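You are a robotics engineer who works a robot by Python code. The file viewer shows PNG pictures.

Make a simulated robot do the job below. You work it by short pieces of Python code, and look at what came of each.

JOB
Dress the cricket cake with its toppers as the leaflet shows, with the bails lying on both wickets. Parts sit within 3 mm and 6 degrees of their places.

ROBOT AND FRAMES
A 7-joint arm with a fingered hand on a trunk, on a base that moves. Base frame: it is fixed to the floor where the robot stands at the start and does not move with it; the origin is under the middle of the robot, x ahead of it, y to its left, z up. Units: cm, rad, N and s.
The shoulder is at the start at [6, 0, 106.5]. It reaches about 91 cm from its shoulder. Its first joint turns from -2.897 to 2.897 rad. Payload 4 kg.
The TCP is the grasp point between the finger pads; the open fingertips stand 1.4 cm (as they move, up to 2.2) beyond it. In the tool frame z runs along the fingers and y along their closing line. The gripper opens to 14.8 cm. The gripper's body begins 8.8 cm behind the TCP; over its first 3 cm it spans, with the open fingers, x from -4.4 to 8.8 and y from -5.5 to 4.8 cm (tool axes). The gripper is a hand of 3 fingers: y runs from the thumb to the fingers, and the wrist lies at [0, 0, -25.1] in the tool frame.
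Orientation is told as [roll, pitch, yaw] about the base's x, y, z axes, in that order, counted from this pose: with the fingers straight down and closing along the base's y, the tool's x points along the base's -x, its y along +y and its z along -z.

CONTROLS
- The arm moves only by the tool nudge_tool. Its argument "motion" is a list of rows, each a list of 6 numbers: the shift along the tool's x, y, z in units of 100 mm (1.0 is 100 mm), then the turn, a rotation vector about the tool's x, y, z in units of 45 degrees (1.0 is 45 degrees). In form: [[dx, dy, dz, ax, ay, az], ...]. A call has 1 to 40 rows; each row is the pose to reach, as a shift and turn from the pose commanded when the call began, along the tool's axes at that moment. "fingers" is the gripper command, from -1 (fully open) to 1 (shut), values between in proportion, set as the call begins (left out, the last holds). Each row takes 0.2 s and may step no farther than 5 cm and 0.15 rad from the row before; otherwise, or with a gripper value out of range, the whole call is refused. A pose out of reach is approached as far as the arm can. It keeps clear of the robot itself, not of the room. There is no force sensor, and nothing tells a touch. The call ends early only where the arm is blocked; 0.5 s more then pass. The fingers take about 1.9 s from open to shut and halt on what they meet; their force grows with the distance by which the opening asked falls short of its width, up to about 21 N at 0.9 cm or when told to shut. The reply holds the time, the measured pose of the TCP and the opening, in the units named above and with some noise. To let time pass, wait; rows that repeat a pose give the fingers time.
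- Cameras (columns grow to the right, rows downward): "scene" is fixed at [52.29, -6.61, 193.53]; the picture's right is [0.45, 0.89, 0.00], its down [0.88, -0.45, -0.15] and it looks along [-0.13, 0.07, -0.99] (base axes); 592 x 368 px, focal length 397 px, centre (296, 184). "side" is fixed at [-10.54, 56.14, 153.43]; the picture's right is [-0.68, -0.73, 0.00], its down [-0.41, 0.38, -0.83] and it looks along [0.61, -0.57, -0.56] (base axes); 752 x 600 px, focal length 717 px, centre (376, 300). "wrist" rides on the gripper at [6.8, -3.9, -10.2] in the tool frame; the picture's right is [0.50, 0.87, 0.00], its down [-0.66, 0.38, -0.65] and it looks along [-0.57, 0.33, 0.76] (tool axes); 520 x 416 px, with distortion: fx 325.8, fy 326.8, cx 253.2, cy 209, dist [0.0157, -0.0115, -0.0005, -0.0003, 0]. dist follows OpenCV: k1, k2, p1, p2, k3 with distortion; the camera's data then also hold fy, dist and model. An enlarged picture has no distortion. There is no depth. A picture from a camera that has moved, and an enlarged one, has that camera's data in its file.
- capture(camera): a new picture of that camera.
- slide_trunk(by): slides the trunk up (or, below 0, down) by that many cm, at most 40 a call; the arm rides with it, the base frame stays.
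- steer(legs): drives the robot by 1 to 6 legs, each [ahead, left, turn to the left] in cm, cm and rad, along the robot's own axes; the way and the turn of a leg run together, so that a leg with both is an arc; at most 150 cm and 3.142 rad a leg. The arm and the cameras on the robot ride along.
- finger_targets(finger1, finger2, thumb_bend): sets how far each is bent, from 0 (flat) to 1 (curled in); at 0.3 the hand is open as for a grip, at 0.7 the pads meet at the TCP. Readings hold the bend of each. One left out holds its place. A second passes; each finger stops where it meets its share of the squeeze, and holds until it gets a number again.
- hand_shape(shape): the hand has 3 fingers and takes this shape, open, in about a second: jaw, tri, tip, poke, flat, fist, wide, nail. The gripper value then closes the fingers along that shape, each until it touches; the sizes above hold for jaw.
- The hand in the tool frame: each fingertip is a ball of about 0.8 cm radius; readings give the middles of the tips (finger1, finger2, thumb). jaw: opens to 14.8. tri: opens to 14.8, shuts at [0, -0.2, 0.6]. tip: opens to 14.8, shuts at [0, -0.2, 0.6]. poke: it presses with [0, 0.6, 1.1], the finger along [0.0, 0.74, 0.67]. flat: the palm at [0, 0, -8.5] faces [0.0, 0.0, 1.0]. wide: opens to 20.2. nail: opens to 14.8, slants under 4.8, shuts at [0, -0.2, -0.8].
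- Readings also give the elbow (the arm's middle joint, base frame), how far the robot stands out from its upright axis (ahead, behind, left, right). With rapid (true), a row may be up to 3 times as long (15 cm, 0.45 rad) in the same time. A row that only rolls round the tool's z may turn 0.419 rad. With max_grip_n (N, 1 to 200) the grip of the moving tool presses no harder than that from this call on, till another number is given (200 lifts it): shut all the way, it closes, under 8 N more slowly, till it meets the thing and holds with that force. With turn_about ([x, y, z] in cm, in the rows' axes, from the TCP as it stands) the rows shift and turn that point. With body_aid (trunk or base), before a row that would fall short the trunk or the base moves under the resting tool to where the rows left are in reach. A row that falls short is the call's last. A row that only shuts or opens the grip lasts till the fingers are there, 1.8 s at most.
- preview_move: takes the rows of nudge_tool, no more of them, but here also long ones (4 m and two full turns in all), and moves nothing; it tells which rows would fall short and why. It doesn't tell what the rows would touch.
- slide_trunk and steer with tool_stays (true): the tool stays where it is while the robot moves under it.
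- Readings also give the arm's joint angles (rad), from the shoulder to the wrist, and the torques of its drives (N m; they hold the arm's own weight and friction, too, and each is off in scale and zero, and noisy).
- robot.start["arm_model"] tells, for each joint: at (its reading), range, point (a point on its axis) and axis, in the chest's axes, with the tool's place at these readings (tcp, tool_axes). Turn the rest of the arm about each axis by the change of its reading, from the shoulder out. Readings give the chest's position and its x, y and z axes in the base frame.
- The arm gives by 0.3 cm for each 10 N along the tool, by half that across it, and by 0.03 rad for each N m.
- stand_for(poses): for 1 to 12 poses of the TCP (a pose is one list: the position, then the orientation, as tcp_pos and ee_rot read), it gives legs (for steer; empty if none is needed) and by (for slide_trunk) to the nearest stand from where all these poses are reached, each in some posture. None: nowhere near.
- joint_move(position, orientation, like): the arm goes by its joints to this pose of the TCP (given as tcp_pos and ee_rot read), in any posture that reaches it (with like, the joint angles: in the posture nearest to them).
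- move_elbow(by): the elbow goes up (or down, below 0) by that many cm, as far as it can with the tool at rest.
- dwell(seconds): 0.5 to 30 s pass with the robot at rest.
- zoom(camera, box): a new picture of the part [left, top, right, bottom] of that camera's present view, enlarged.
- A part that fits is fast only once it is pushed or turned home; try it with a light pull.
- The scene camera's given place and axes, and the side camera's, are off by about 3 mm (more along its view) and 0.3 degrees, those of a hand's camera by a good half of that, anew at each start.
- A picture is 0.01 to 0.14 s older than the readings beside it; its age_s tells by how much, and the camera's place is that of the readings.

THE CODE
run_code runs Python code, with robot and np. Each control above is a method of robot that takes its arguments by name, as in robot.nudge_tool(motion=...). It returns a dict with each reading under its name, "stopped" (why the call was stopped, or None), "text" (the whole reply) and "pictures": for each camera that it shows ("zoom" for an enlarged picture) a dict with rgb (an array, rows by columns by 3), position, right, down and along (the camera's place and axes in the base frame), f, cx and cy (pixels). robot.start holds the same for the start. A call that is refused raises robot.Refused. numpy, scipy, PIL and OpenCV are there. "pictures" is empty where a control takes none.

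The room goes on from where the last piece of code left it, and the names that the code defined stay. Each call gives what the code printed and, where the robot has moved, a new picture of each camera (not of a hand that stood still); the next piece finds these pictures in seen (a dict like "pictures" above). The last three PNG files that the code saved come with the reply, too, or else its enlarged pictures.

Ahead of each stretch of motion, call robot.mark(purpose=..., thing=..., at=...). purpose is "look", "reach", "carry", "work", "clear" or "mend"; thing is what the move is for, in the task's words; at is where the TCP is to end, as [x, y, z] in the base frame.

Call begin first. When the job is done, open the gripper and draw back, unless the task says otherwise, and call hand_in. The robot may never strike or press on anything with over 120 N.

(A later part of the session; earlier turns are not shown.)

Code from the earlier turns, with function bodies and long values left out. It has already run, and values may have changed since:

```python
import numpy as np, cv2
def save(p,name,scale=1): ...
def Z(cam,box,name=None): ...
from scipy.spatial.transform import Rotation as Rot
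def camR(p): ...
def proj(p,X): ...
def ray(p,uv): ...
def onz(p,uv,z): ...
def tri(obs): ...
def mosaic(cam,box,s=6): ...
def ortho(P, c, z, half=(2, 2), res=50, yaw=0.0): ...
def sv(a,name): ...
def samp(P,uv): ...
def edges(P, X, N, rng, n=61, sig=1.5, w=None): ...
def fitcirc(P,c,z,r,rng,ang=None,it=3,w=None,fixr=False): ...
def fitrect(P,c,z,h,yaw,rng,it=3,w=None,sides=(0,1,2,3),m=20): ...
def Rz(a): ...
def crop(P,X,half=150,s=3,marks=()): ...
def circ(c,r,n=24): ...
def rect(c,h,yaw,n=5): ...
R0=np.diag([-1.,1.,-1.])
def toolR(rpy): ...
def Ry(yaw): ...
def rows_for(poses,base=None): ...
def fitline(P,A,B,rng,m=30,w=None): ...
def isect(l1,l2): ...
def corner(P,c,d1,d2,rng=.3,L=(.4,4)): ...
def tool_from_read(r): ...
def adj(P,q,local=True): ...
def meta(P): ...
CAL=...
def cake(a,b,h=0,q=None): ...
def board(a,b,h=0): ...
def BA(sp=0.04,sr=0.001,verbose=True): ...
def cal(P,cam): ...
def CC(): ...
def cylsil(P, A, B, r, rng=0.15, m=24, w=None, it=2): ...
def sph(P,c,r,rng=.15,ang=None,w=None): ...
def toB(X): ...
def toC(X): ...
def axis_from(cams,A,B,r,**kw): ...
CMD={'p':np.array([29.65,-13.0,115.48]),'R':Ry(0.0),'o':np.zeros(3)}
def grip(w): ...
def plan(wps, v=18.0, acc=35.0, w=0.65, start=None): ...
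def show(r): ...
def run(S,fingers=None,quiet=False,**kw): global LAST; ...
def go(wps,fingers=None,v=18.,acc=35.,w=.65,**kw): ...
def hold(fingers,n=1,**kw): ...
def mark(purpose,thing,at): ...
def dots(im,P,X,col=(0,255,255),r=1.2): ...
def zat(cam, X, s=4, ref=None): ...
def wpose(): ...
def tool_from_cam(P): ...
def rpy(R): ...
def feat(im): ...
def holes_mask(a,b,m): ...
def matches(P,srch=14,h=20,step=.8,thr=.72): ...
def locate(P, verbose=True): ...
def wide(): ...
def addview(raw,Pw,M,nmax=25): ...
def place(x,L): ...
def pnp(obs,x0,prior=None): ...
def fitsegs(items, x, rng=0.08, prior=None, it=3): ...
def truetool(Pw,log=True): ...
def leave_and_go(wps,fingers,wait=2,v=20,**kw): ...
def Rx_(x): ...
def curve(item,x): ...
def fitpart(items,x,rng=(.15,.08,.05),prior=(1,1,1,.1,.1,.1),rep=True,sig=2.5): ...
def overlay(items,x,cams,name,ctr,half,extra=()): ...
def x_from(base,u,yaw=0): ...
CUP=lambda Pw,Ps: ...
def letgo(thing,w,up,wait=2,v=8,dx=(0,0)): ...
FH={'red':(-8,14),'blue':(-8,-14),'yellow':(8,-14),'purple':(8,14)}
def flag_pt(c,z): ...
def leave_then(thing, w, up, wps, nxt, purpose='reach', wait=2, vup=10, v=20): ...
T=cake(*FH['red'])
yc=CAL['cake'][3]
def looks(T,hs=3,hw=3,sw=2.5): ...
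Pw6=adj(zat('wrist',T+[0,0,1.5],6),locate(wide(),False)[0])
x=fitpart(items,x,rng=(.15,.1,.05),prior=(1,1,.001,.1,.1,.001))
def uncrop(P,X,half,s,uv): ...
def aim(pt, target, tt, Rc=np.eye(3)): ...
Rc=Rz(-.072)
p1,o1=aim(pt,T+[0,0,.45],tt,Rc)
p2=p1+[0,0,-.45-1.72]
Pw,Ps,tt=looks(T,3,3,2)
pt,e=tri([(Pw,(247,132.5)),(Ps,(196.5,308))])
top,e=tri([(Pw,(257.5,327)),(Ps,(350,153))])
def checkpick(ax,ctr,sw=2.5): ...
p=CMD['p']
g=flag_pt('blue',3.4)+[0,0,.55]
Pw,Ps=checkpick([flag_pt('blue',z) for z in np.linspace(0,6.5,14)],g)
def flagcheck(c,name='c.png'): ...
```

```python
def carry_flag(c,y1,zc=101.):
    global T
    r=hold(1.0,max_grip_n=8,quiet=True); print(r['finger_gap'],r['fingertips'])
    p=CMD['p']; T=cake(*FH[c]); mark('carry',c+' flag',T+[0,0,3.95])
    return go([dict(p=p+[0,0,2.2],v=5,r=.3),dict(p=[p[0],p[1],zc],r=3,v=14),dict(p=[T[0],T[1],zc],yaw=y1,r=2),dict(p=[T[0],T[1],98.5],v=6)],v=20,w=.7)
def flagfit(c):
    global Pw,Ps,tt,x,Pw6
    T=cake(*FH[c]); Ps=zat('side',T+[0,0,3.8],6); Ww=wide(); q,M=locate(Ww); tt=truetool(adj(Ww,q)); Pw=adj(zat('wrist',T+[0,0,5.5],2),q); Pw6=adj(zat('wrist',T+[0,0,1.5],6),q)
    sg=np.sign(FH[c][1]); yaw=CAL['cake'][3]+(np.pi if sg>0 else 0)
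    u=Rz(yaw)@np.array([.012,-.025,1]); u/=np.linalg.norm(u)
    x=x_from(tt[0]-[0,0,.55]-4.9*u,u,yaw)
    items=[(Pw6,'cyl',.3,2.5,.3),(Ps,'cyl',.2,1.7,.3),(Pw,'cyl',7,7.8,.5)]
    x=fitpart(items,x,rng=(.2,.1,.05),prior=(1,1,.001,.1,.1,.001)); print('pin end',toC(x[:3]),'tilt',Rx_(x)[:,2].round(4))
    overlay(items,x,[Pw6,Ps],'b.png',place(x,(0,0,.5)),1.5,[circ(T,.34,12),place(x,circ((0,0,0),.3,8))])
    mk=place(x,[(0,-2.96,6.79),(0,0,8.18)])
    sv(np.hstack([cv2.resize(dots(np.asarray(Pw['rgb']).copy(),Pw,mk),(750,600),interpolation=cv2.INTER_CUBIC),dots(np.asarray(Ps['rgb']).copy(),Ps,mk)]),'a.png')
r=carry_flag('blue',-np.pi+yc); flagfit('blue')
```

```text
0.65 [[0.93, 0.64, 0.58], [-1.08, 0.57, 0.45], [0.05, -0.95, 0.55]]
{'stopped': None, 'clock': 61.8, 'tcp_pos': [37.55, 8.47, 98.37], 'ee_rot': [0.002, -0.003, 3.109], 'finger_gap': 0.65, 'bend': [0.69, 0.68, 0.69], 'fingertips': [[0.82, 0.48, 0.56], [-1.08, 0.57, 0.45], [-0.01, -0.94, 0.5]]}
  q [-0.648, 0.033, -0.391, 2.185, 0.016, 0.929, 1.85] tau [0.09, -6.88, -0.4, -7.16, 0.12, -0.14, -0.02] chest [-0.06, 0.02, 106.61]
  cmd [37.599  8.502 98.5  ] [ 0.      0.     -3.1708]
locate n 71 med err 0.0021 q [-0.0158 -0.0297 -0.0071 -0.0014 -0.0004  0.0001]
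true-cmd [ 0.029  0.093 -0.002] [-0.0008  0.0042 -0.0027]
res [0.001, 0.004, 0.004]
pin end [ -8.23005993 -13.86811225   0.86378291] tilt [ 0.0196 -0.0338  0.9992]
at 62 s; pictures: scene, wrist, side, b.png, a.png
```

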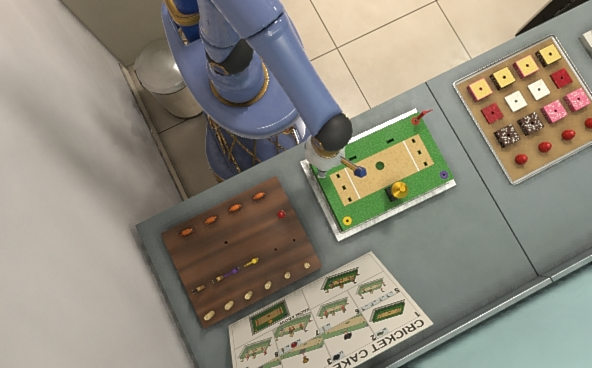

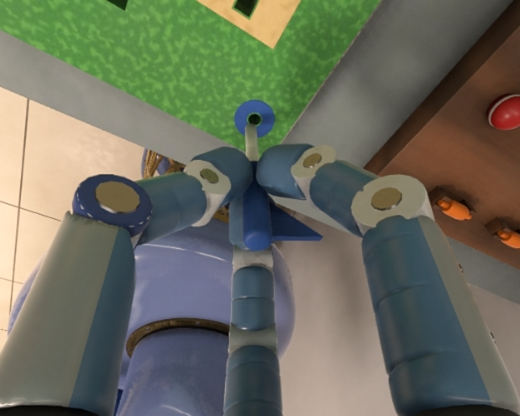

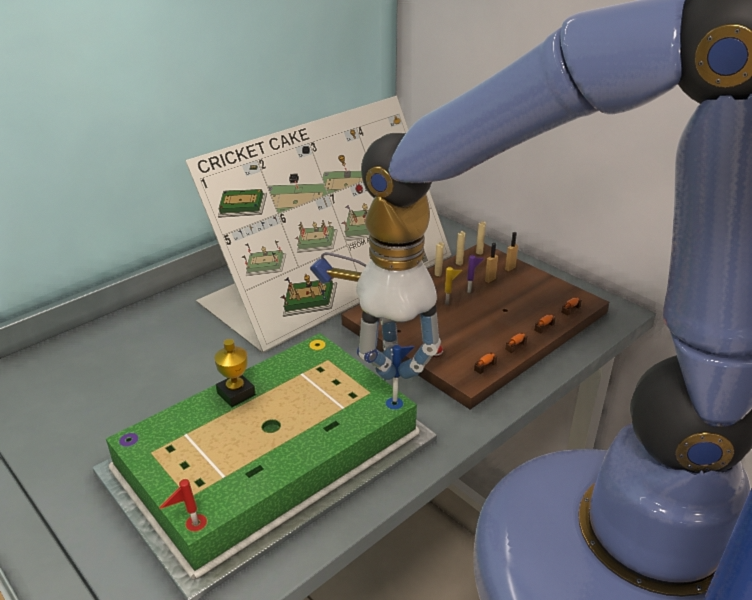

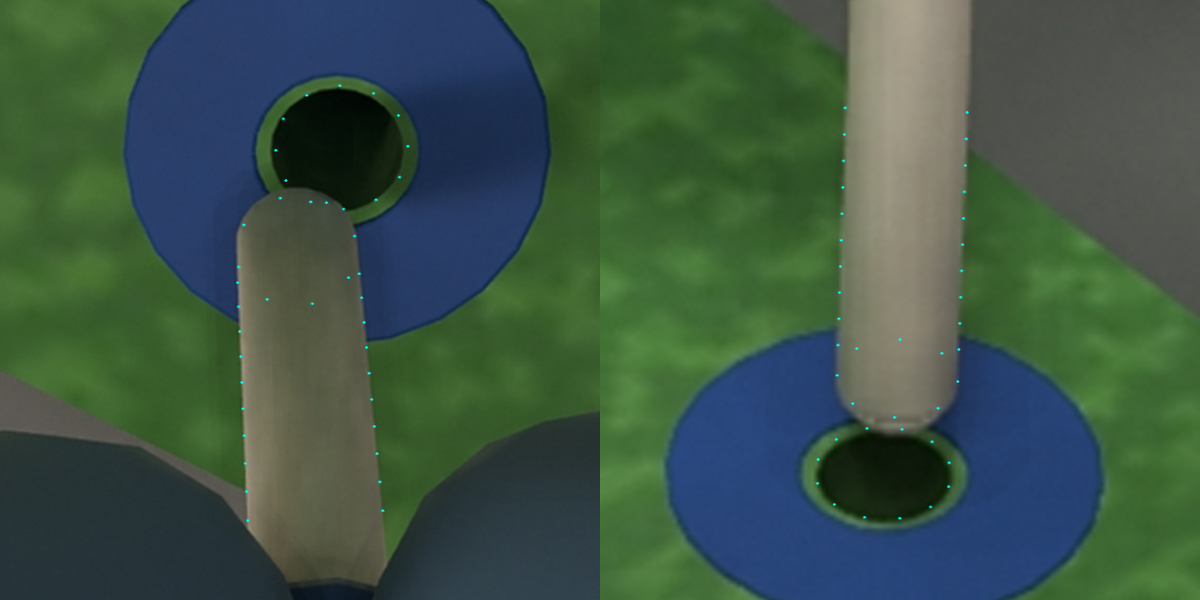

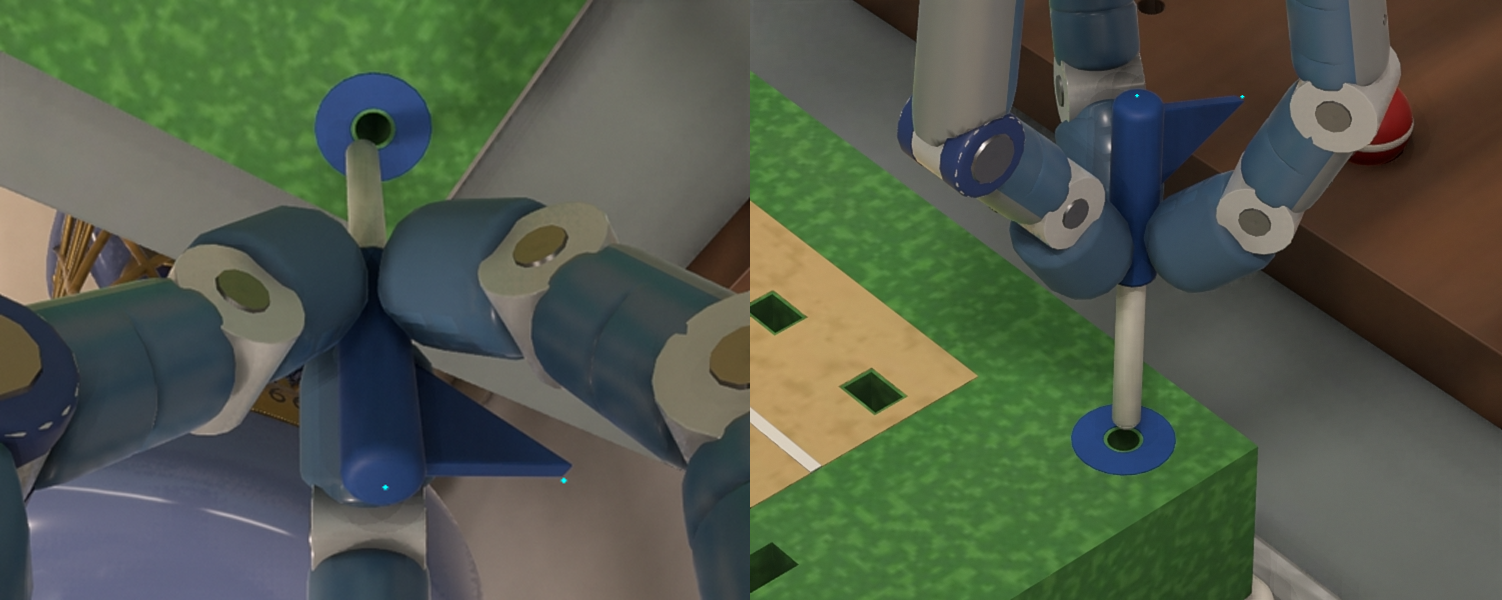

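```python
def flagin(c,uvw,uvs,ktilt=.6,zend=None,move=True):
    T=cake(*FH[c]); pt,e=tri([(Pw,uvw),(Ps,uvs)]); loc=Rx_(x).T@(pt-x[:3]); dyaw=-np.arctan2(loc[0],-loc[1]); dz=loc[2]-6.79
    print('pennant',loc.round(3),np.round(e,3),'dyaw deg',np.degrees(dyaw).round(2),'dz',dz.round(3))
    u=Rx_(x)[:,2]; Rc=Rz(dyaw)@Rot.from_rotvec(ktilt*np.cross(u,[0,0,1])).as_matrix(); e0=place(x,(0,0,dz))
    u2=Rc@u; p1,o1=aim(e0,T+[0,0,.4],tt,Rc); p2=p1-u2*(.4+1.72)*np.array([.5,.5,1]); print(toC(e0).round(3),p1.round(3),p2.round(3),o1.round(4))
    if move: return go([dict(p=p1,o=o1,r=.1,v=1.2),dict(p=p2,o=o1,v=2.2)],w=.2)
k=520/750
r=flagin('blue',(567*k,470.5*k),(490,99))
Pw,Ps,tt=looks(T,3,3.5,2); sv(np.hstack([cv2.resize(np.asarray(Pw['rgb']),(750,600),interpolation=cv2.INTER_CUBIC),np.asarray(Ps['rgb'])]),'a.png')
```

```text
pennant [ 0.097 -2.982  6.66 ] [0.012 0.012] dyaw deg -1.85 dz -0.13
[ -8.233 -13.864   0.734] [37.764  8.466 98.169] [37.756  8.481 96.049] [ 0.0199  0.0124 -3.203 ]
{'stopped': None, 'clock': 63.6, 'tcp_pos': [37.7, 8.5, 96.02], 'ee_rot': [0.019, 0.017, 3.083], 'finger_gap': 0.65, 'bend': [0.69, 0.68, 0.69], 'fingertips': [[0.82, 0.48, 0.56], [-1.08, 0.57, 0.45], [-0.01, -0.94, 0.5]]}
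  q [-0.648, 0.075, -0.384, 2.227, 0.005, 0.838, 1.89] tau [-0.2, -8.5, -0.61, -6.86, -0.05, -0.09, 0.0] chest [-0.06, 0.03, 106.61]
  cmd [37.756  8.481 96.049] [ 0.0199  0.0124 -3.203 ]
locate n 71 med err 0.0023 q [-0.0448  0.0675  0.0345 -0.0016 -0.0016 -0.0026]
true-cmd [0.041 0.052 0.042] [ 0.0005 -0.003   0.0033]
at 64 s; pictures: scene, wrist, side, a.png
```

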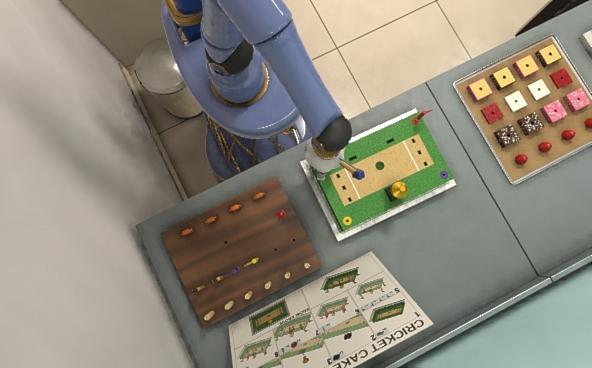

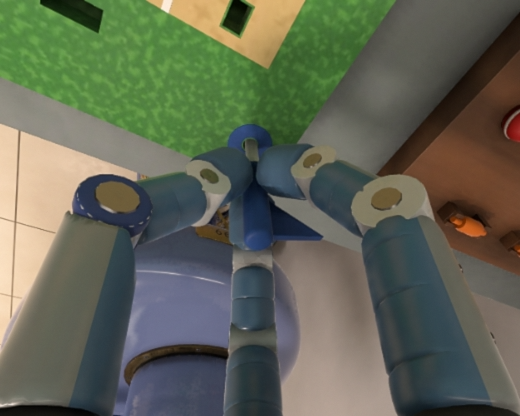

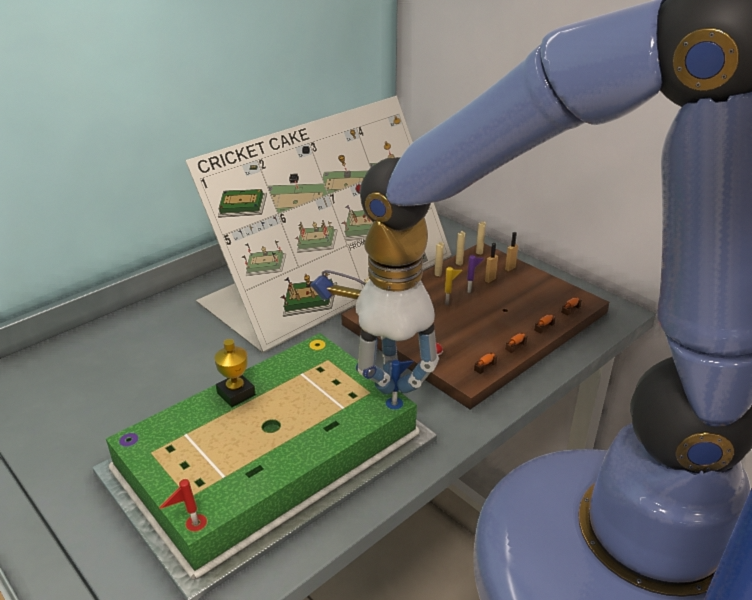

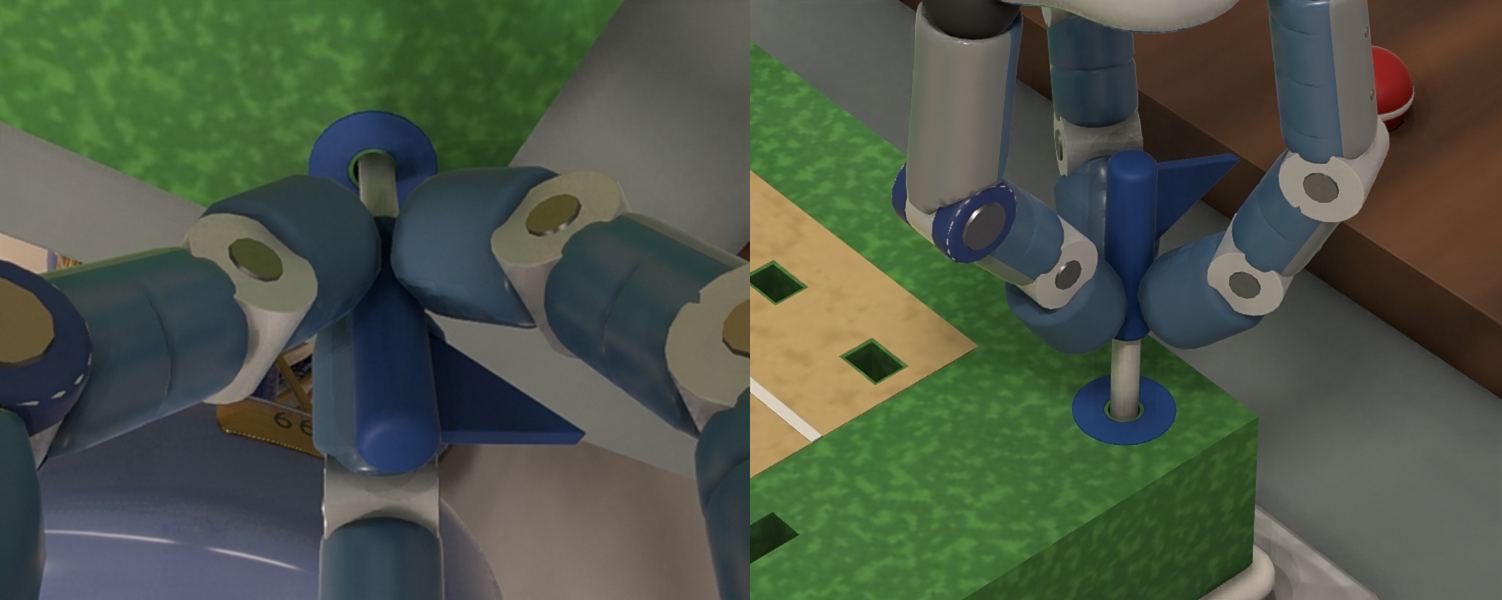

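```python
print(toC(tri([(Pw,(581*k,438*k)),(Ps,(1235-750,157))])[0]))
p=CMD['p']; g=flag_pt('yellow',3.4)+[0,0,.55]; print(g)
r=leave_then('blue flag',2.6,5,[dict(p=p+[0,0,4.6],r=.5,v=8),dict(p=[p[0],p[1],103],r=2.3,v=14),dict(p=[g[0],g[1],101.5],o=[0,0,-np.pi],r=4),dict(p=g,v=8)],'yellow flag')
Pw,Ps=checkpick([flag_pt('yellow',z) for z in np.linspace(0,6.5,14)],g)
flagcheck('blue');
```

```text
[ -7.90612619 -17.09945272   5.057035  ]
[ 51.90370853 -17.21010706  92.28291272]
{'stopped': None, 'clock': 68.7, 'tcp_pos': [51.74, -17.13, 92.34], 'ee_rot': [-0.002, 0.001, 3.141], 'finger_gap': 2.54, 'bend': [0.63, 0.63, 0.63], 'fingertips': [[1.75, 1.03, 0.62], [-1.76, 1.03, 0.61], [0.01, -2.12, 0.59]]}
  q [-0.037, 0.609, -0.553, 1.648, 0.37, 0.991, 0.93] tau [0.11, -14.89, -2.99, -6.79, 0.18, -0.13, -0.03] chest [-0.06, 0.03, 106.49]
  cmd [ 51.904 -17.21   92.283] [ 0.      0.     -3.1416]
at 69 s; pictures: scene, wrist, side, a.png, c.png
```

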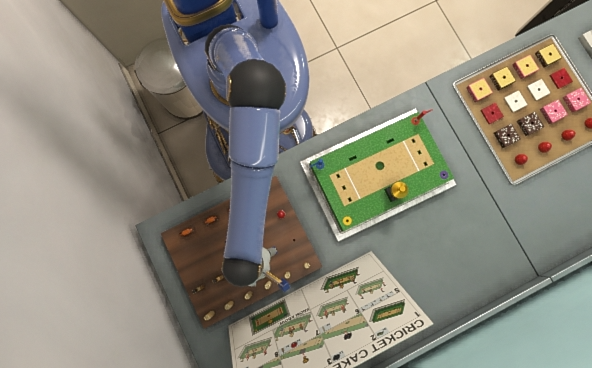

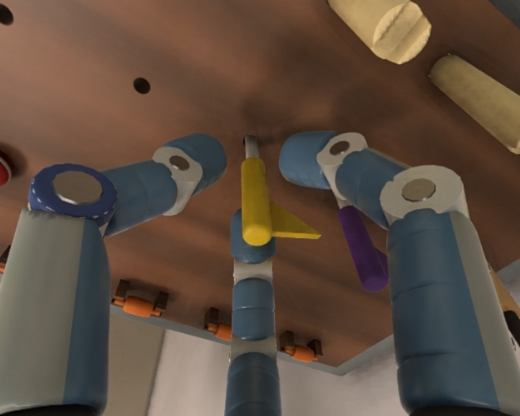

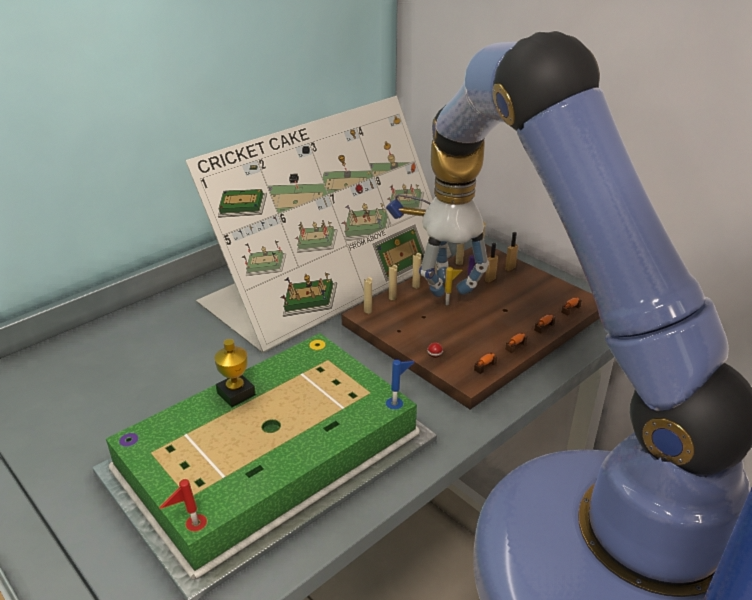

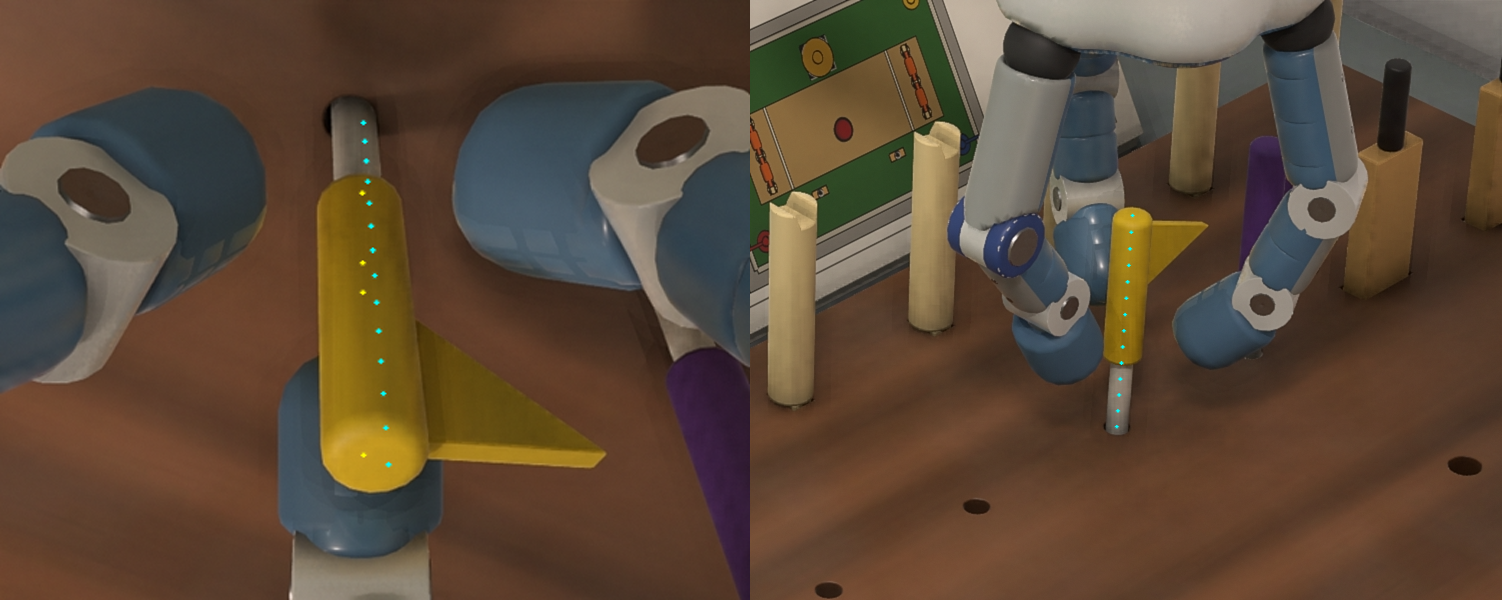

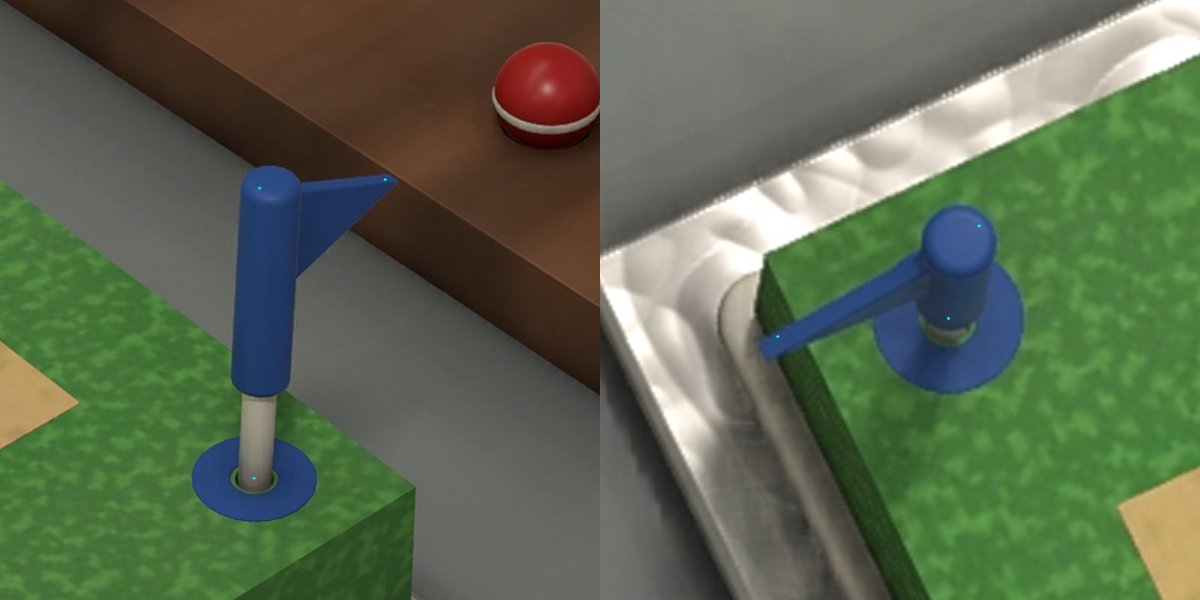

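```python
r=carry_flag('yellow',-np.pi+yc); flagfit('yellow')
```

```text
0.63 [[0.94, 0.47, 0.57], [-0.96, 0.56, 0.59], [0.0, -0.96, 0.6]]
{'stopped': None, 'clock': 73.1, 'tcp_pos': [53.54, 8.06, 98.48], 'ee_rot': [0.001, 0.001, 3.114], 'finger_gap': 0.6, 'bend': [0.69, 0.68, 0.68], 'fingertips': [[0.94, 0.47, 0.57], [-0.96, 0.56, 0.59], [0.0, -0.96, 0.6]]}
  q [-0.536, 0.49, -0.499, 1.604, 0.251, 1.114, 1.573] tau [0.14, -15.06, -2.47, -7.49, 0.17, -0.15, -0.04] chest [-0.05, 0.04, 106.49]
  cmd [53.592  8.035 98.5  ] [ 0.      0.     -3.1708]
locate n 166 med err 0.0101 q [-0.112  -0.0361  0.0158 -0.0024  0.002   0.002 ]
true-cmd [ 0.012  0.184 -0.037] [-0.0055 -0.0003  0.0015]
res [0.001, 0.01, 0.005]
pin end [  7.7738402  -13.79321031   0.82876173] tilt [0.0369 0.0008 0.9993]
at 73 s; pictures: scene, wrist, side, b.png, a.png
```

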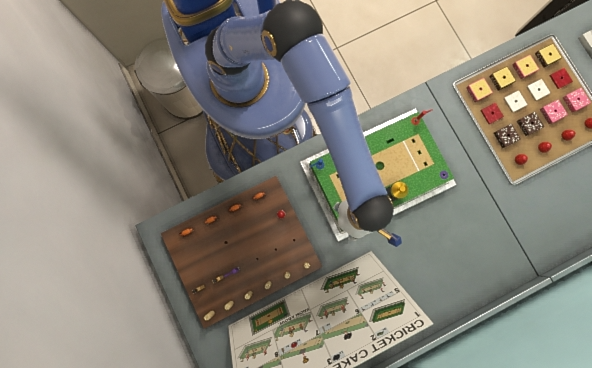

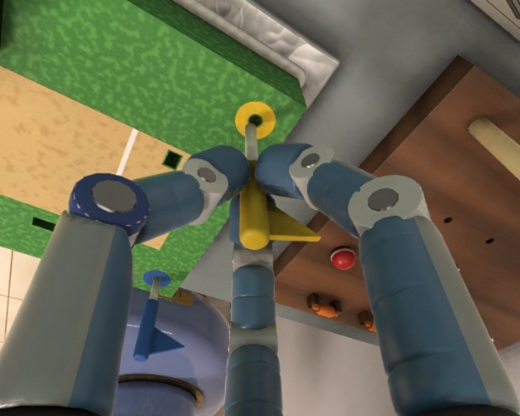

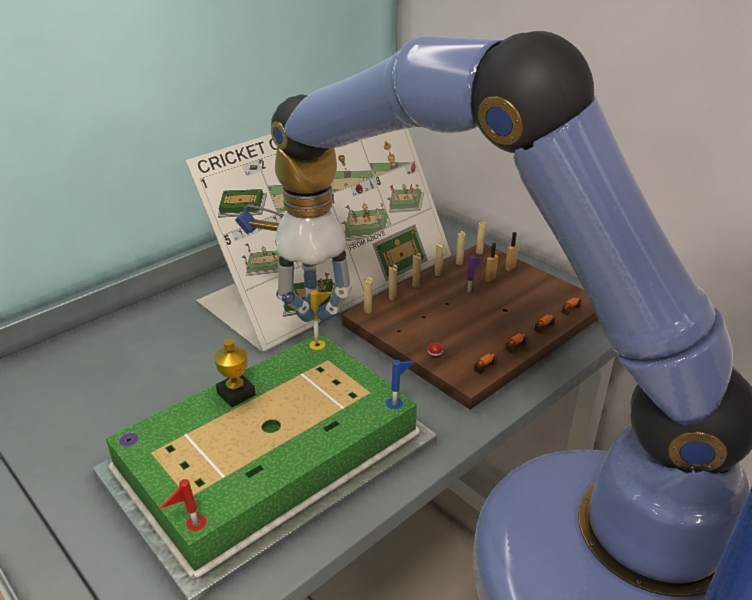

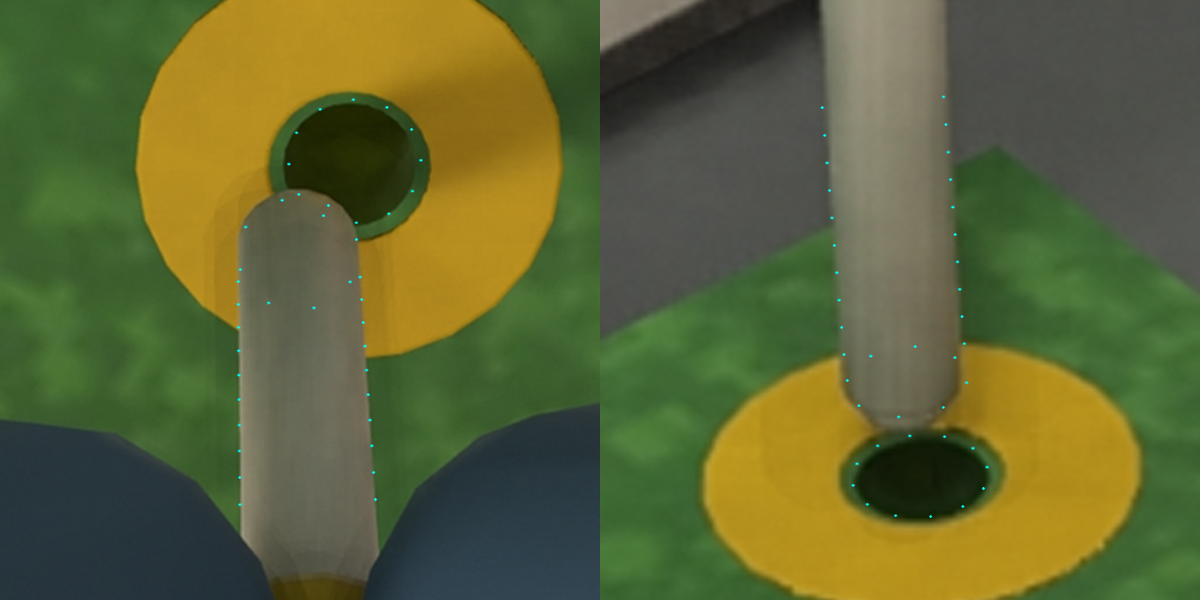

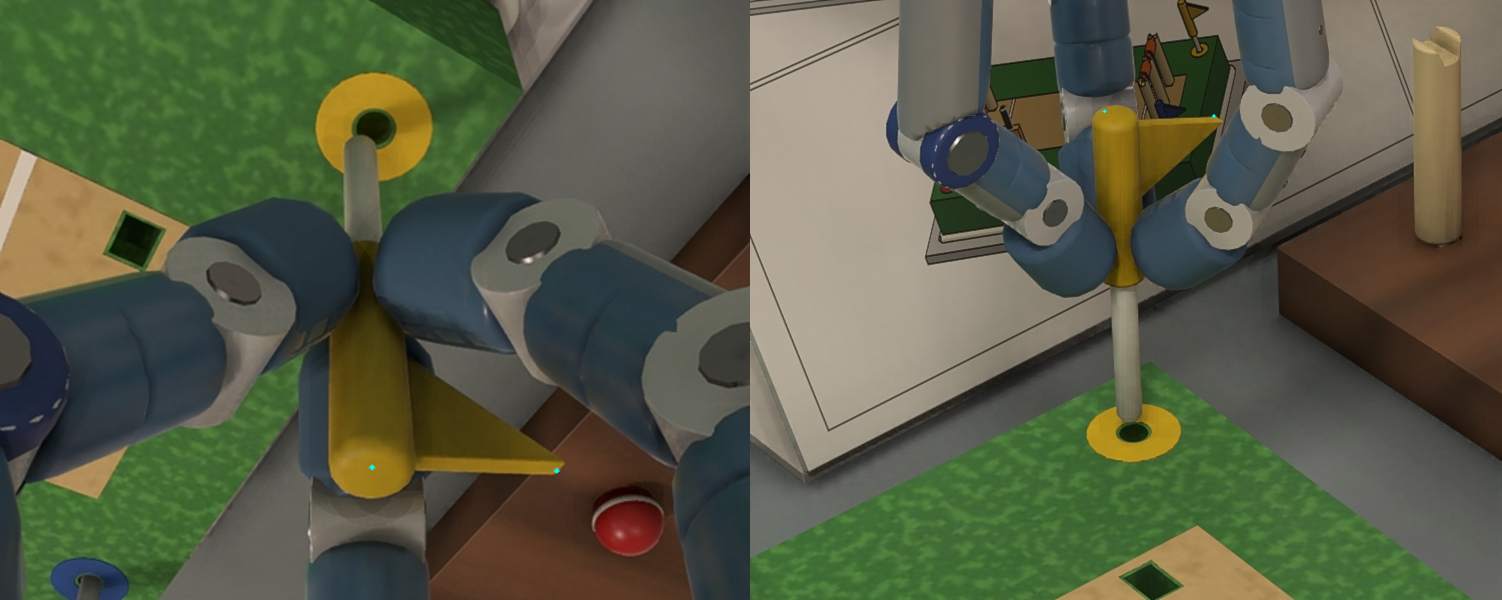

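```python
def shiftcam(P,d): Q=dict(P); Q['position']=np.asarray(P['position'])+d; return Q
def flagrefit(c,side_items):
    global Pw,Pw6,x
    T=cake(*FH[c]); az=np.degrees(np.arctan2(*(Pw6['position']-T)[[1,0]]))
    cc,rr,e=fitcirc(Pw6,T,T[2],1.1,.08,ang=az+np.linspace(-150,150,50)); print('ring seen off',(cc-T).round(3),round(rr,3))
    Pw6=shiftcam(Pw6,T-cc); Pw=shiftcam(Pw,T-cc)
    items=[(Pw6,'cyl',.3,2.5,.3),(Ps,'cyl',.2,3.0,.3),(Pw,'cyl',7,7.8,.5)]+side_items
    x=fitpart(items,x,rng=(.2,.1,.05),prior=(1,1,.001,.1,.1,.001)); print('pin end',toC(x[:3]),'tilt',Rx_(x)[:,2].round(4))
    overlay(items,x,[Pw6,Ps],'b.png',place(x,(0,0,.5)),1.5,[circ(T,.34,12),place(x,circ((0,0,0),.3,8))])
    mk=place(x,[(0,-2.96,6.79),(0,0,8.18)])
    sv(np.hstack([cv2.resize(dots(np.asarray(Pw['rgb']).copy(),Pw,mk),(750,600),interpolation=cv2.INTER_CUBIC),dots(dots(np.asarray(Ps['rgb']).copy(),Ps,mk),Ps,np.vstack([curve(i,x)[2] for i in side_items]),r=.6) if side_items else dots(np.asarray(Ps['rgb']).copy(),Ps,mk)]),'a.png')
flagrefit('yellow',[(Ps,'cyl',6.3,7.6,.51,(-1,))])
flagin('yellow',(560*k,467*k),(1218-750,120),move=False)
```

```text
ring seen off [-0.045  0.008  0.   ] 1.095
res [0.001, 0.003, 0.021, 0.001]
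pin end [  7.81921831 -13.79593412   0.82876173] tilt [ 0.0114 -0.017   0.9998]
pennant [ 0.142 -2.953  6.675] [0.003 0.003] dyaw deg -2.76 dz -0.115
[  7.818 -13.794   0.714] [53.732  7.873 98.187] [53.727  7.881 96.067] [ 0.01    0.0071 -3.2189]
at 73 s; pictures: b.png, a.png
```

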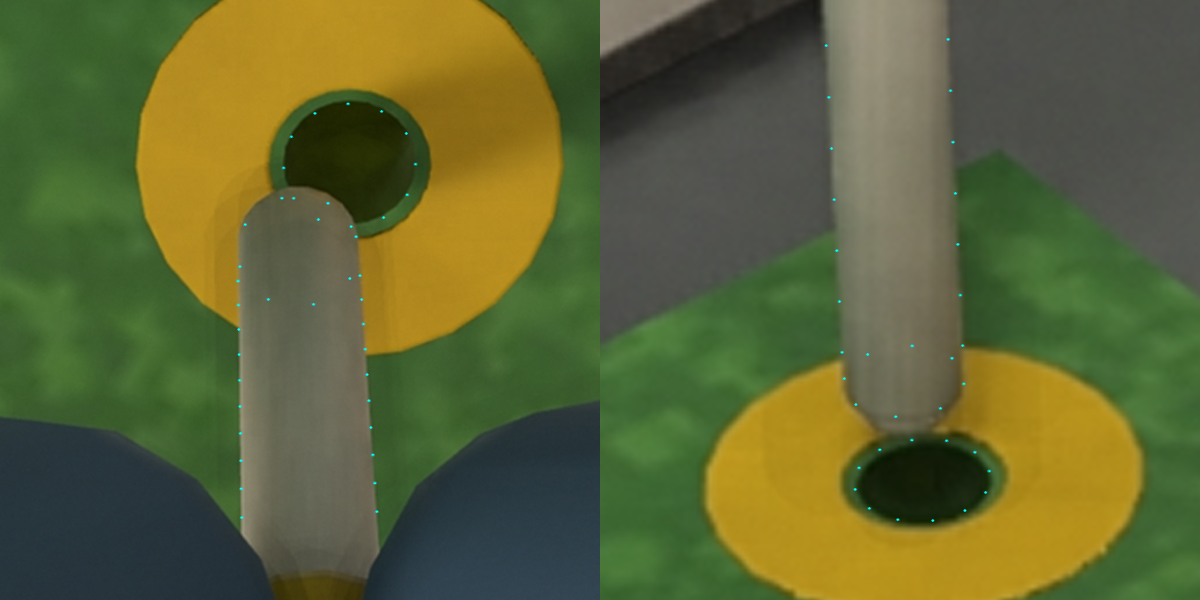

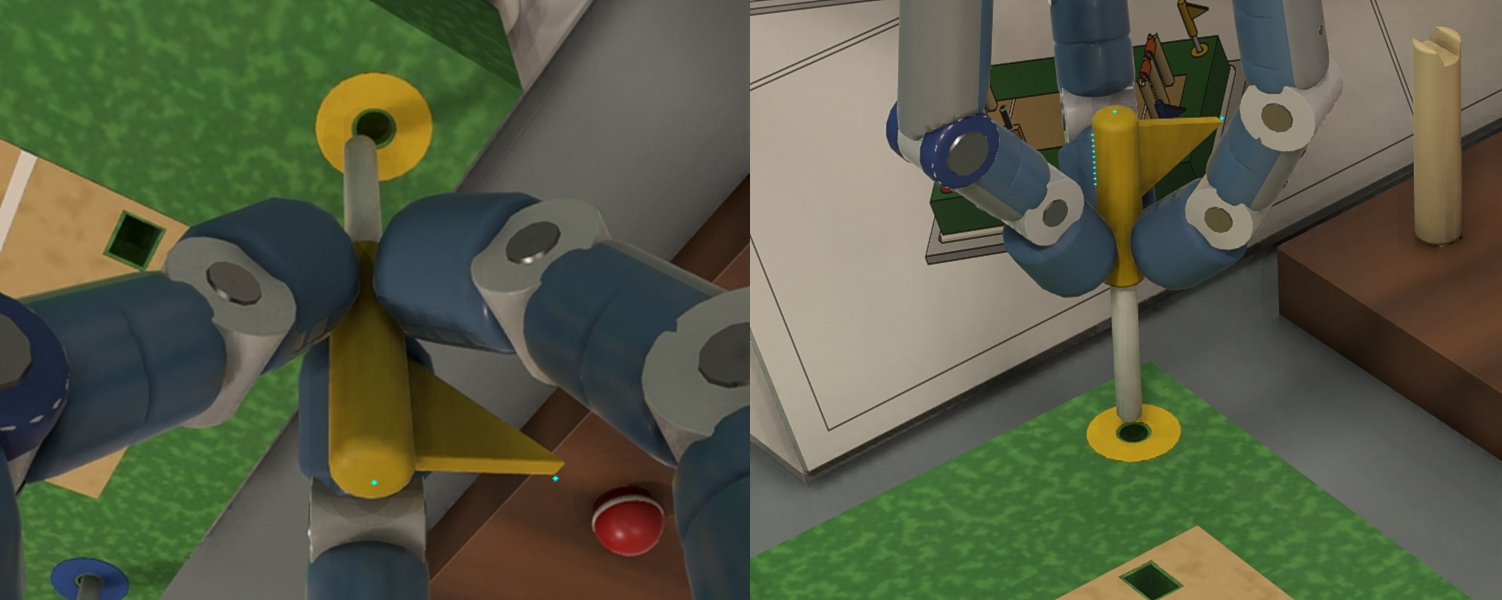

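```python
r=flagin('yellow',(560*k,467*k),(1218-750,120),ktilt=0)
def after(T,hs=3,hw=3.5):
    global Pw,Ps,tt
    Pw,Ps,tt=looks(T,hs,hw,2); sv(np.hstack([cv2.resize(np.asarray(Pw['rgb']),(750,600),interpolation=cv2.INTER_CUBIC),np.asarray(Ps['rgb'])]),'a.png')
after(T)
```

```text
pennant [ 0.142 -2.953  6.675] [0.003 0.003] dyaw deg -2.76 dz -0.115
[  7.818 -13.794   0.714] [53.767  7.815 98.186] [53.756  7.834 96.066] [ 0.     0.    -3.219]
{'stopped': None, 'clock': 74.9, 'tcp_pos': [53.84, 7.72, 96.17], 'ee_rot': [0.003, -0.002, 3.066], 'finger_gap': 0.61, 'bend': [0.69, 0.68, 0.68], 'fingertips': [[0.94, 0.47, 0.57], [-0.96, 0.56, 0.59], [0.0, -0.96, 0.6]]}
  q [-0.525, 0.525, -0.497, 1.63, 0.278, 1.058, 1.593] tau [-0.03, -15.05, -2.87, -7.39, 0.05, -0.16, -0.01] chest [-0.05, 0.04, 106.49]
  cmd [53.756  7.834 96.066] [ 0.     0.    -3.219]
locate n 133 med err 0.0056 q [-0.0742 -0.0654 -0.0308 -0.0017  0.0042  0.0018]
true-cmd [0.092 0.107 0.018] [-0.0058 -0.0008  0.0044]
at 75 s; pictures: scene, wrist, side, a.png
```

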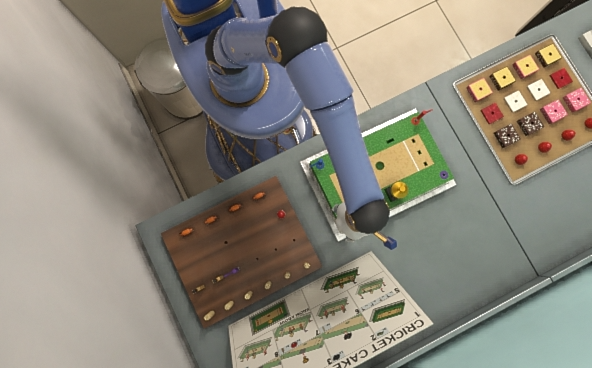

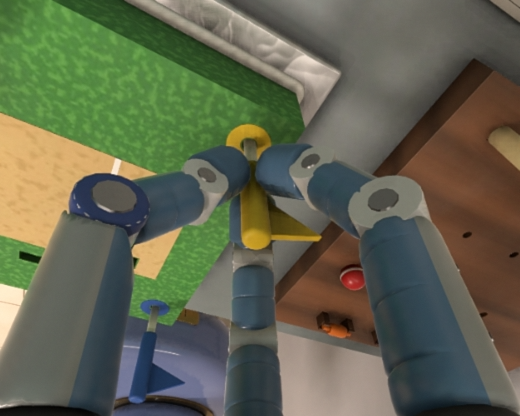

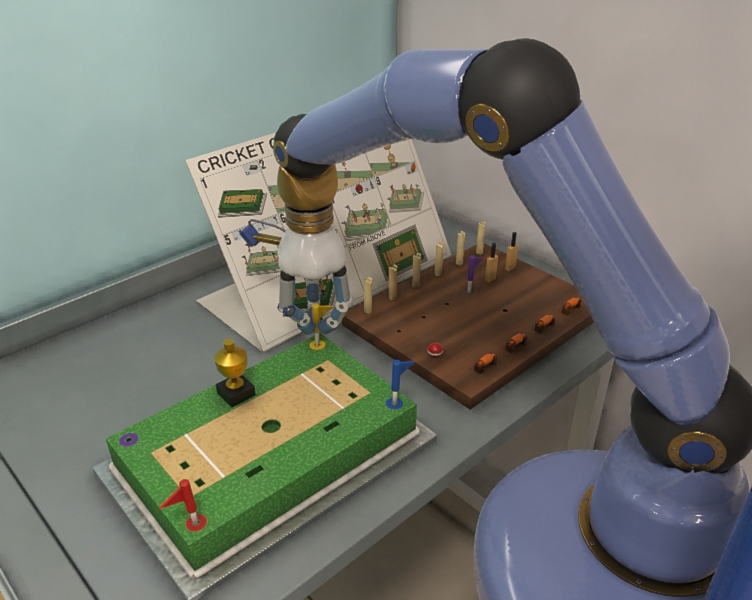

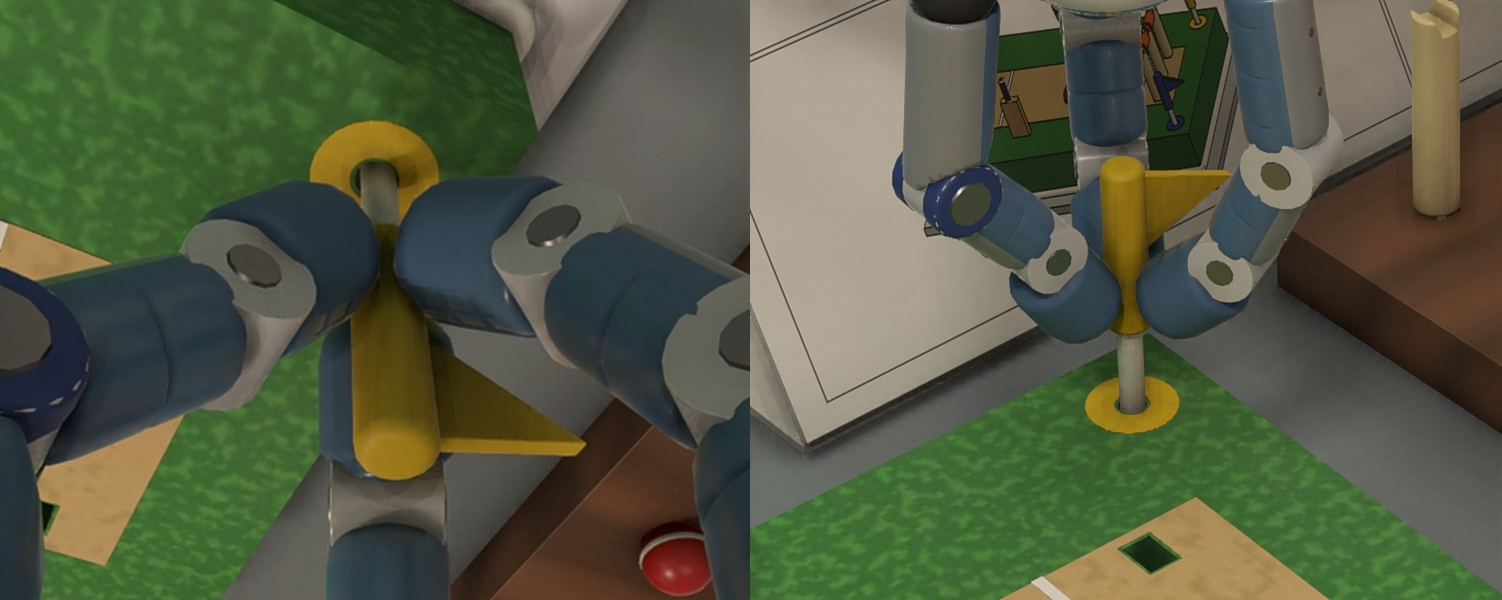

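```python
print(toC(tri([(Pw,(582*k,449*k)),(Ps,(1230-750,173))])[0]))
p=CMD['p']; g=flag_pt('purple',3.4)+[0,0,.55]; print(g)
r=leave_then('yellow flag',2.6,5,[dict(p=p+[0,0,4.6],r=.5,v=8),dict(p=[p[0],p[1],103],r=2.3,v=14),dict(p=[g[0],g[1],101.5],o=[0,0,-np.pi],r=3.5),dict(p=g,v=8)],'purple flag')
Pw,Ps=checkpick([flag_pt('purple',z) for z in np.linspace(0,6.5,14)],g)
flagcheck('yellow');
```

```text
[  8.08934811 -17.18311203   5.04088894]
[ 51.91307816 -22.61009893  92.28291272]
{'stopped': None, 'clock': 80.1, 'tcp_pos': [52.03, -22.66, 92.31], 'ee_rot': [-0.001, 0.001, -3.138], 'finger_gap': 2.68, 'bend': [0.63, 0.63, 0.63], 'fingertips': [[1.81, 1.05, 0.61], [-1.73, 1.01, 0.62], [-0.04, -2.06, 0.64]]}
  q [0.086, 0.67, -0.548, 1.546, 0.387, 1.033, 0.831] tau [-0.15, -17.03, -3.43, -6.76, 0.05, -0.12, 0.01] chest [-0.04, 0.03, 106.54]
  cmd [ 51.913 -22.61   92.283] [ 0.      0.     -3.1416]
at 80 s; pictures: scene, wrist, side, a.png, c.png
```

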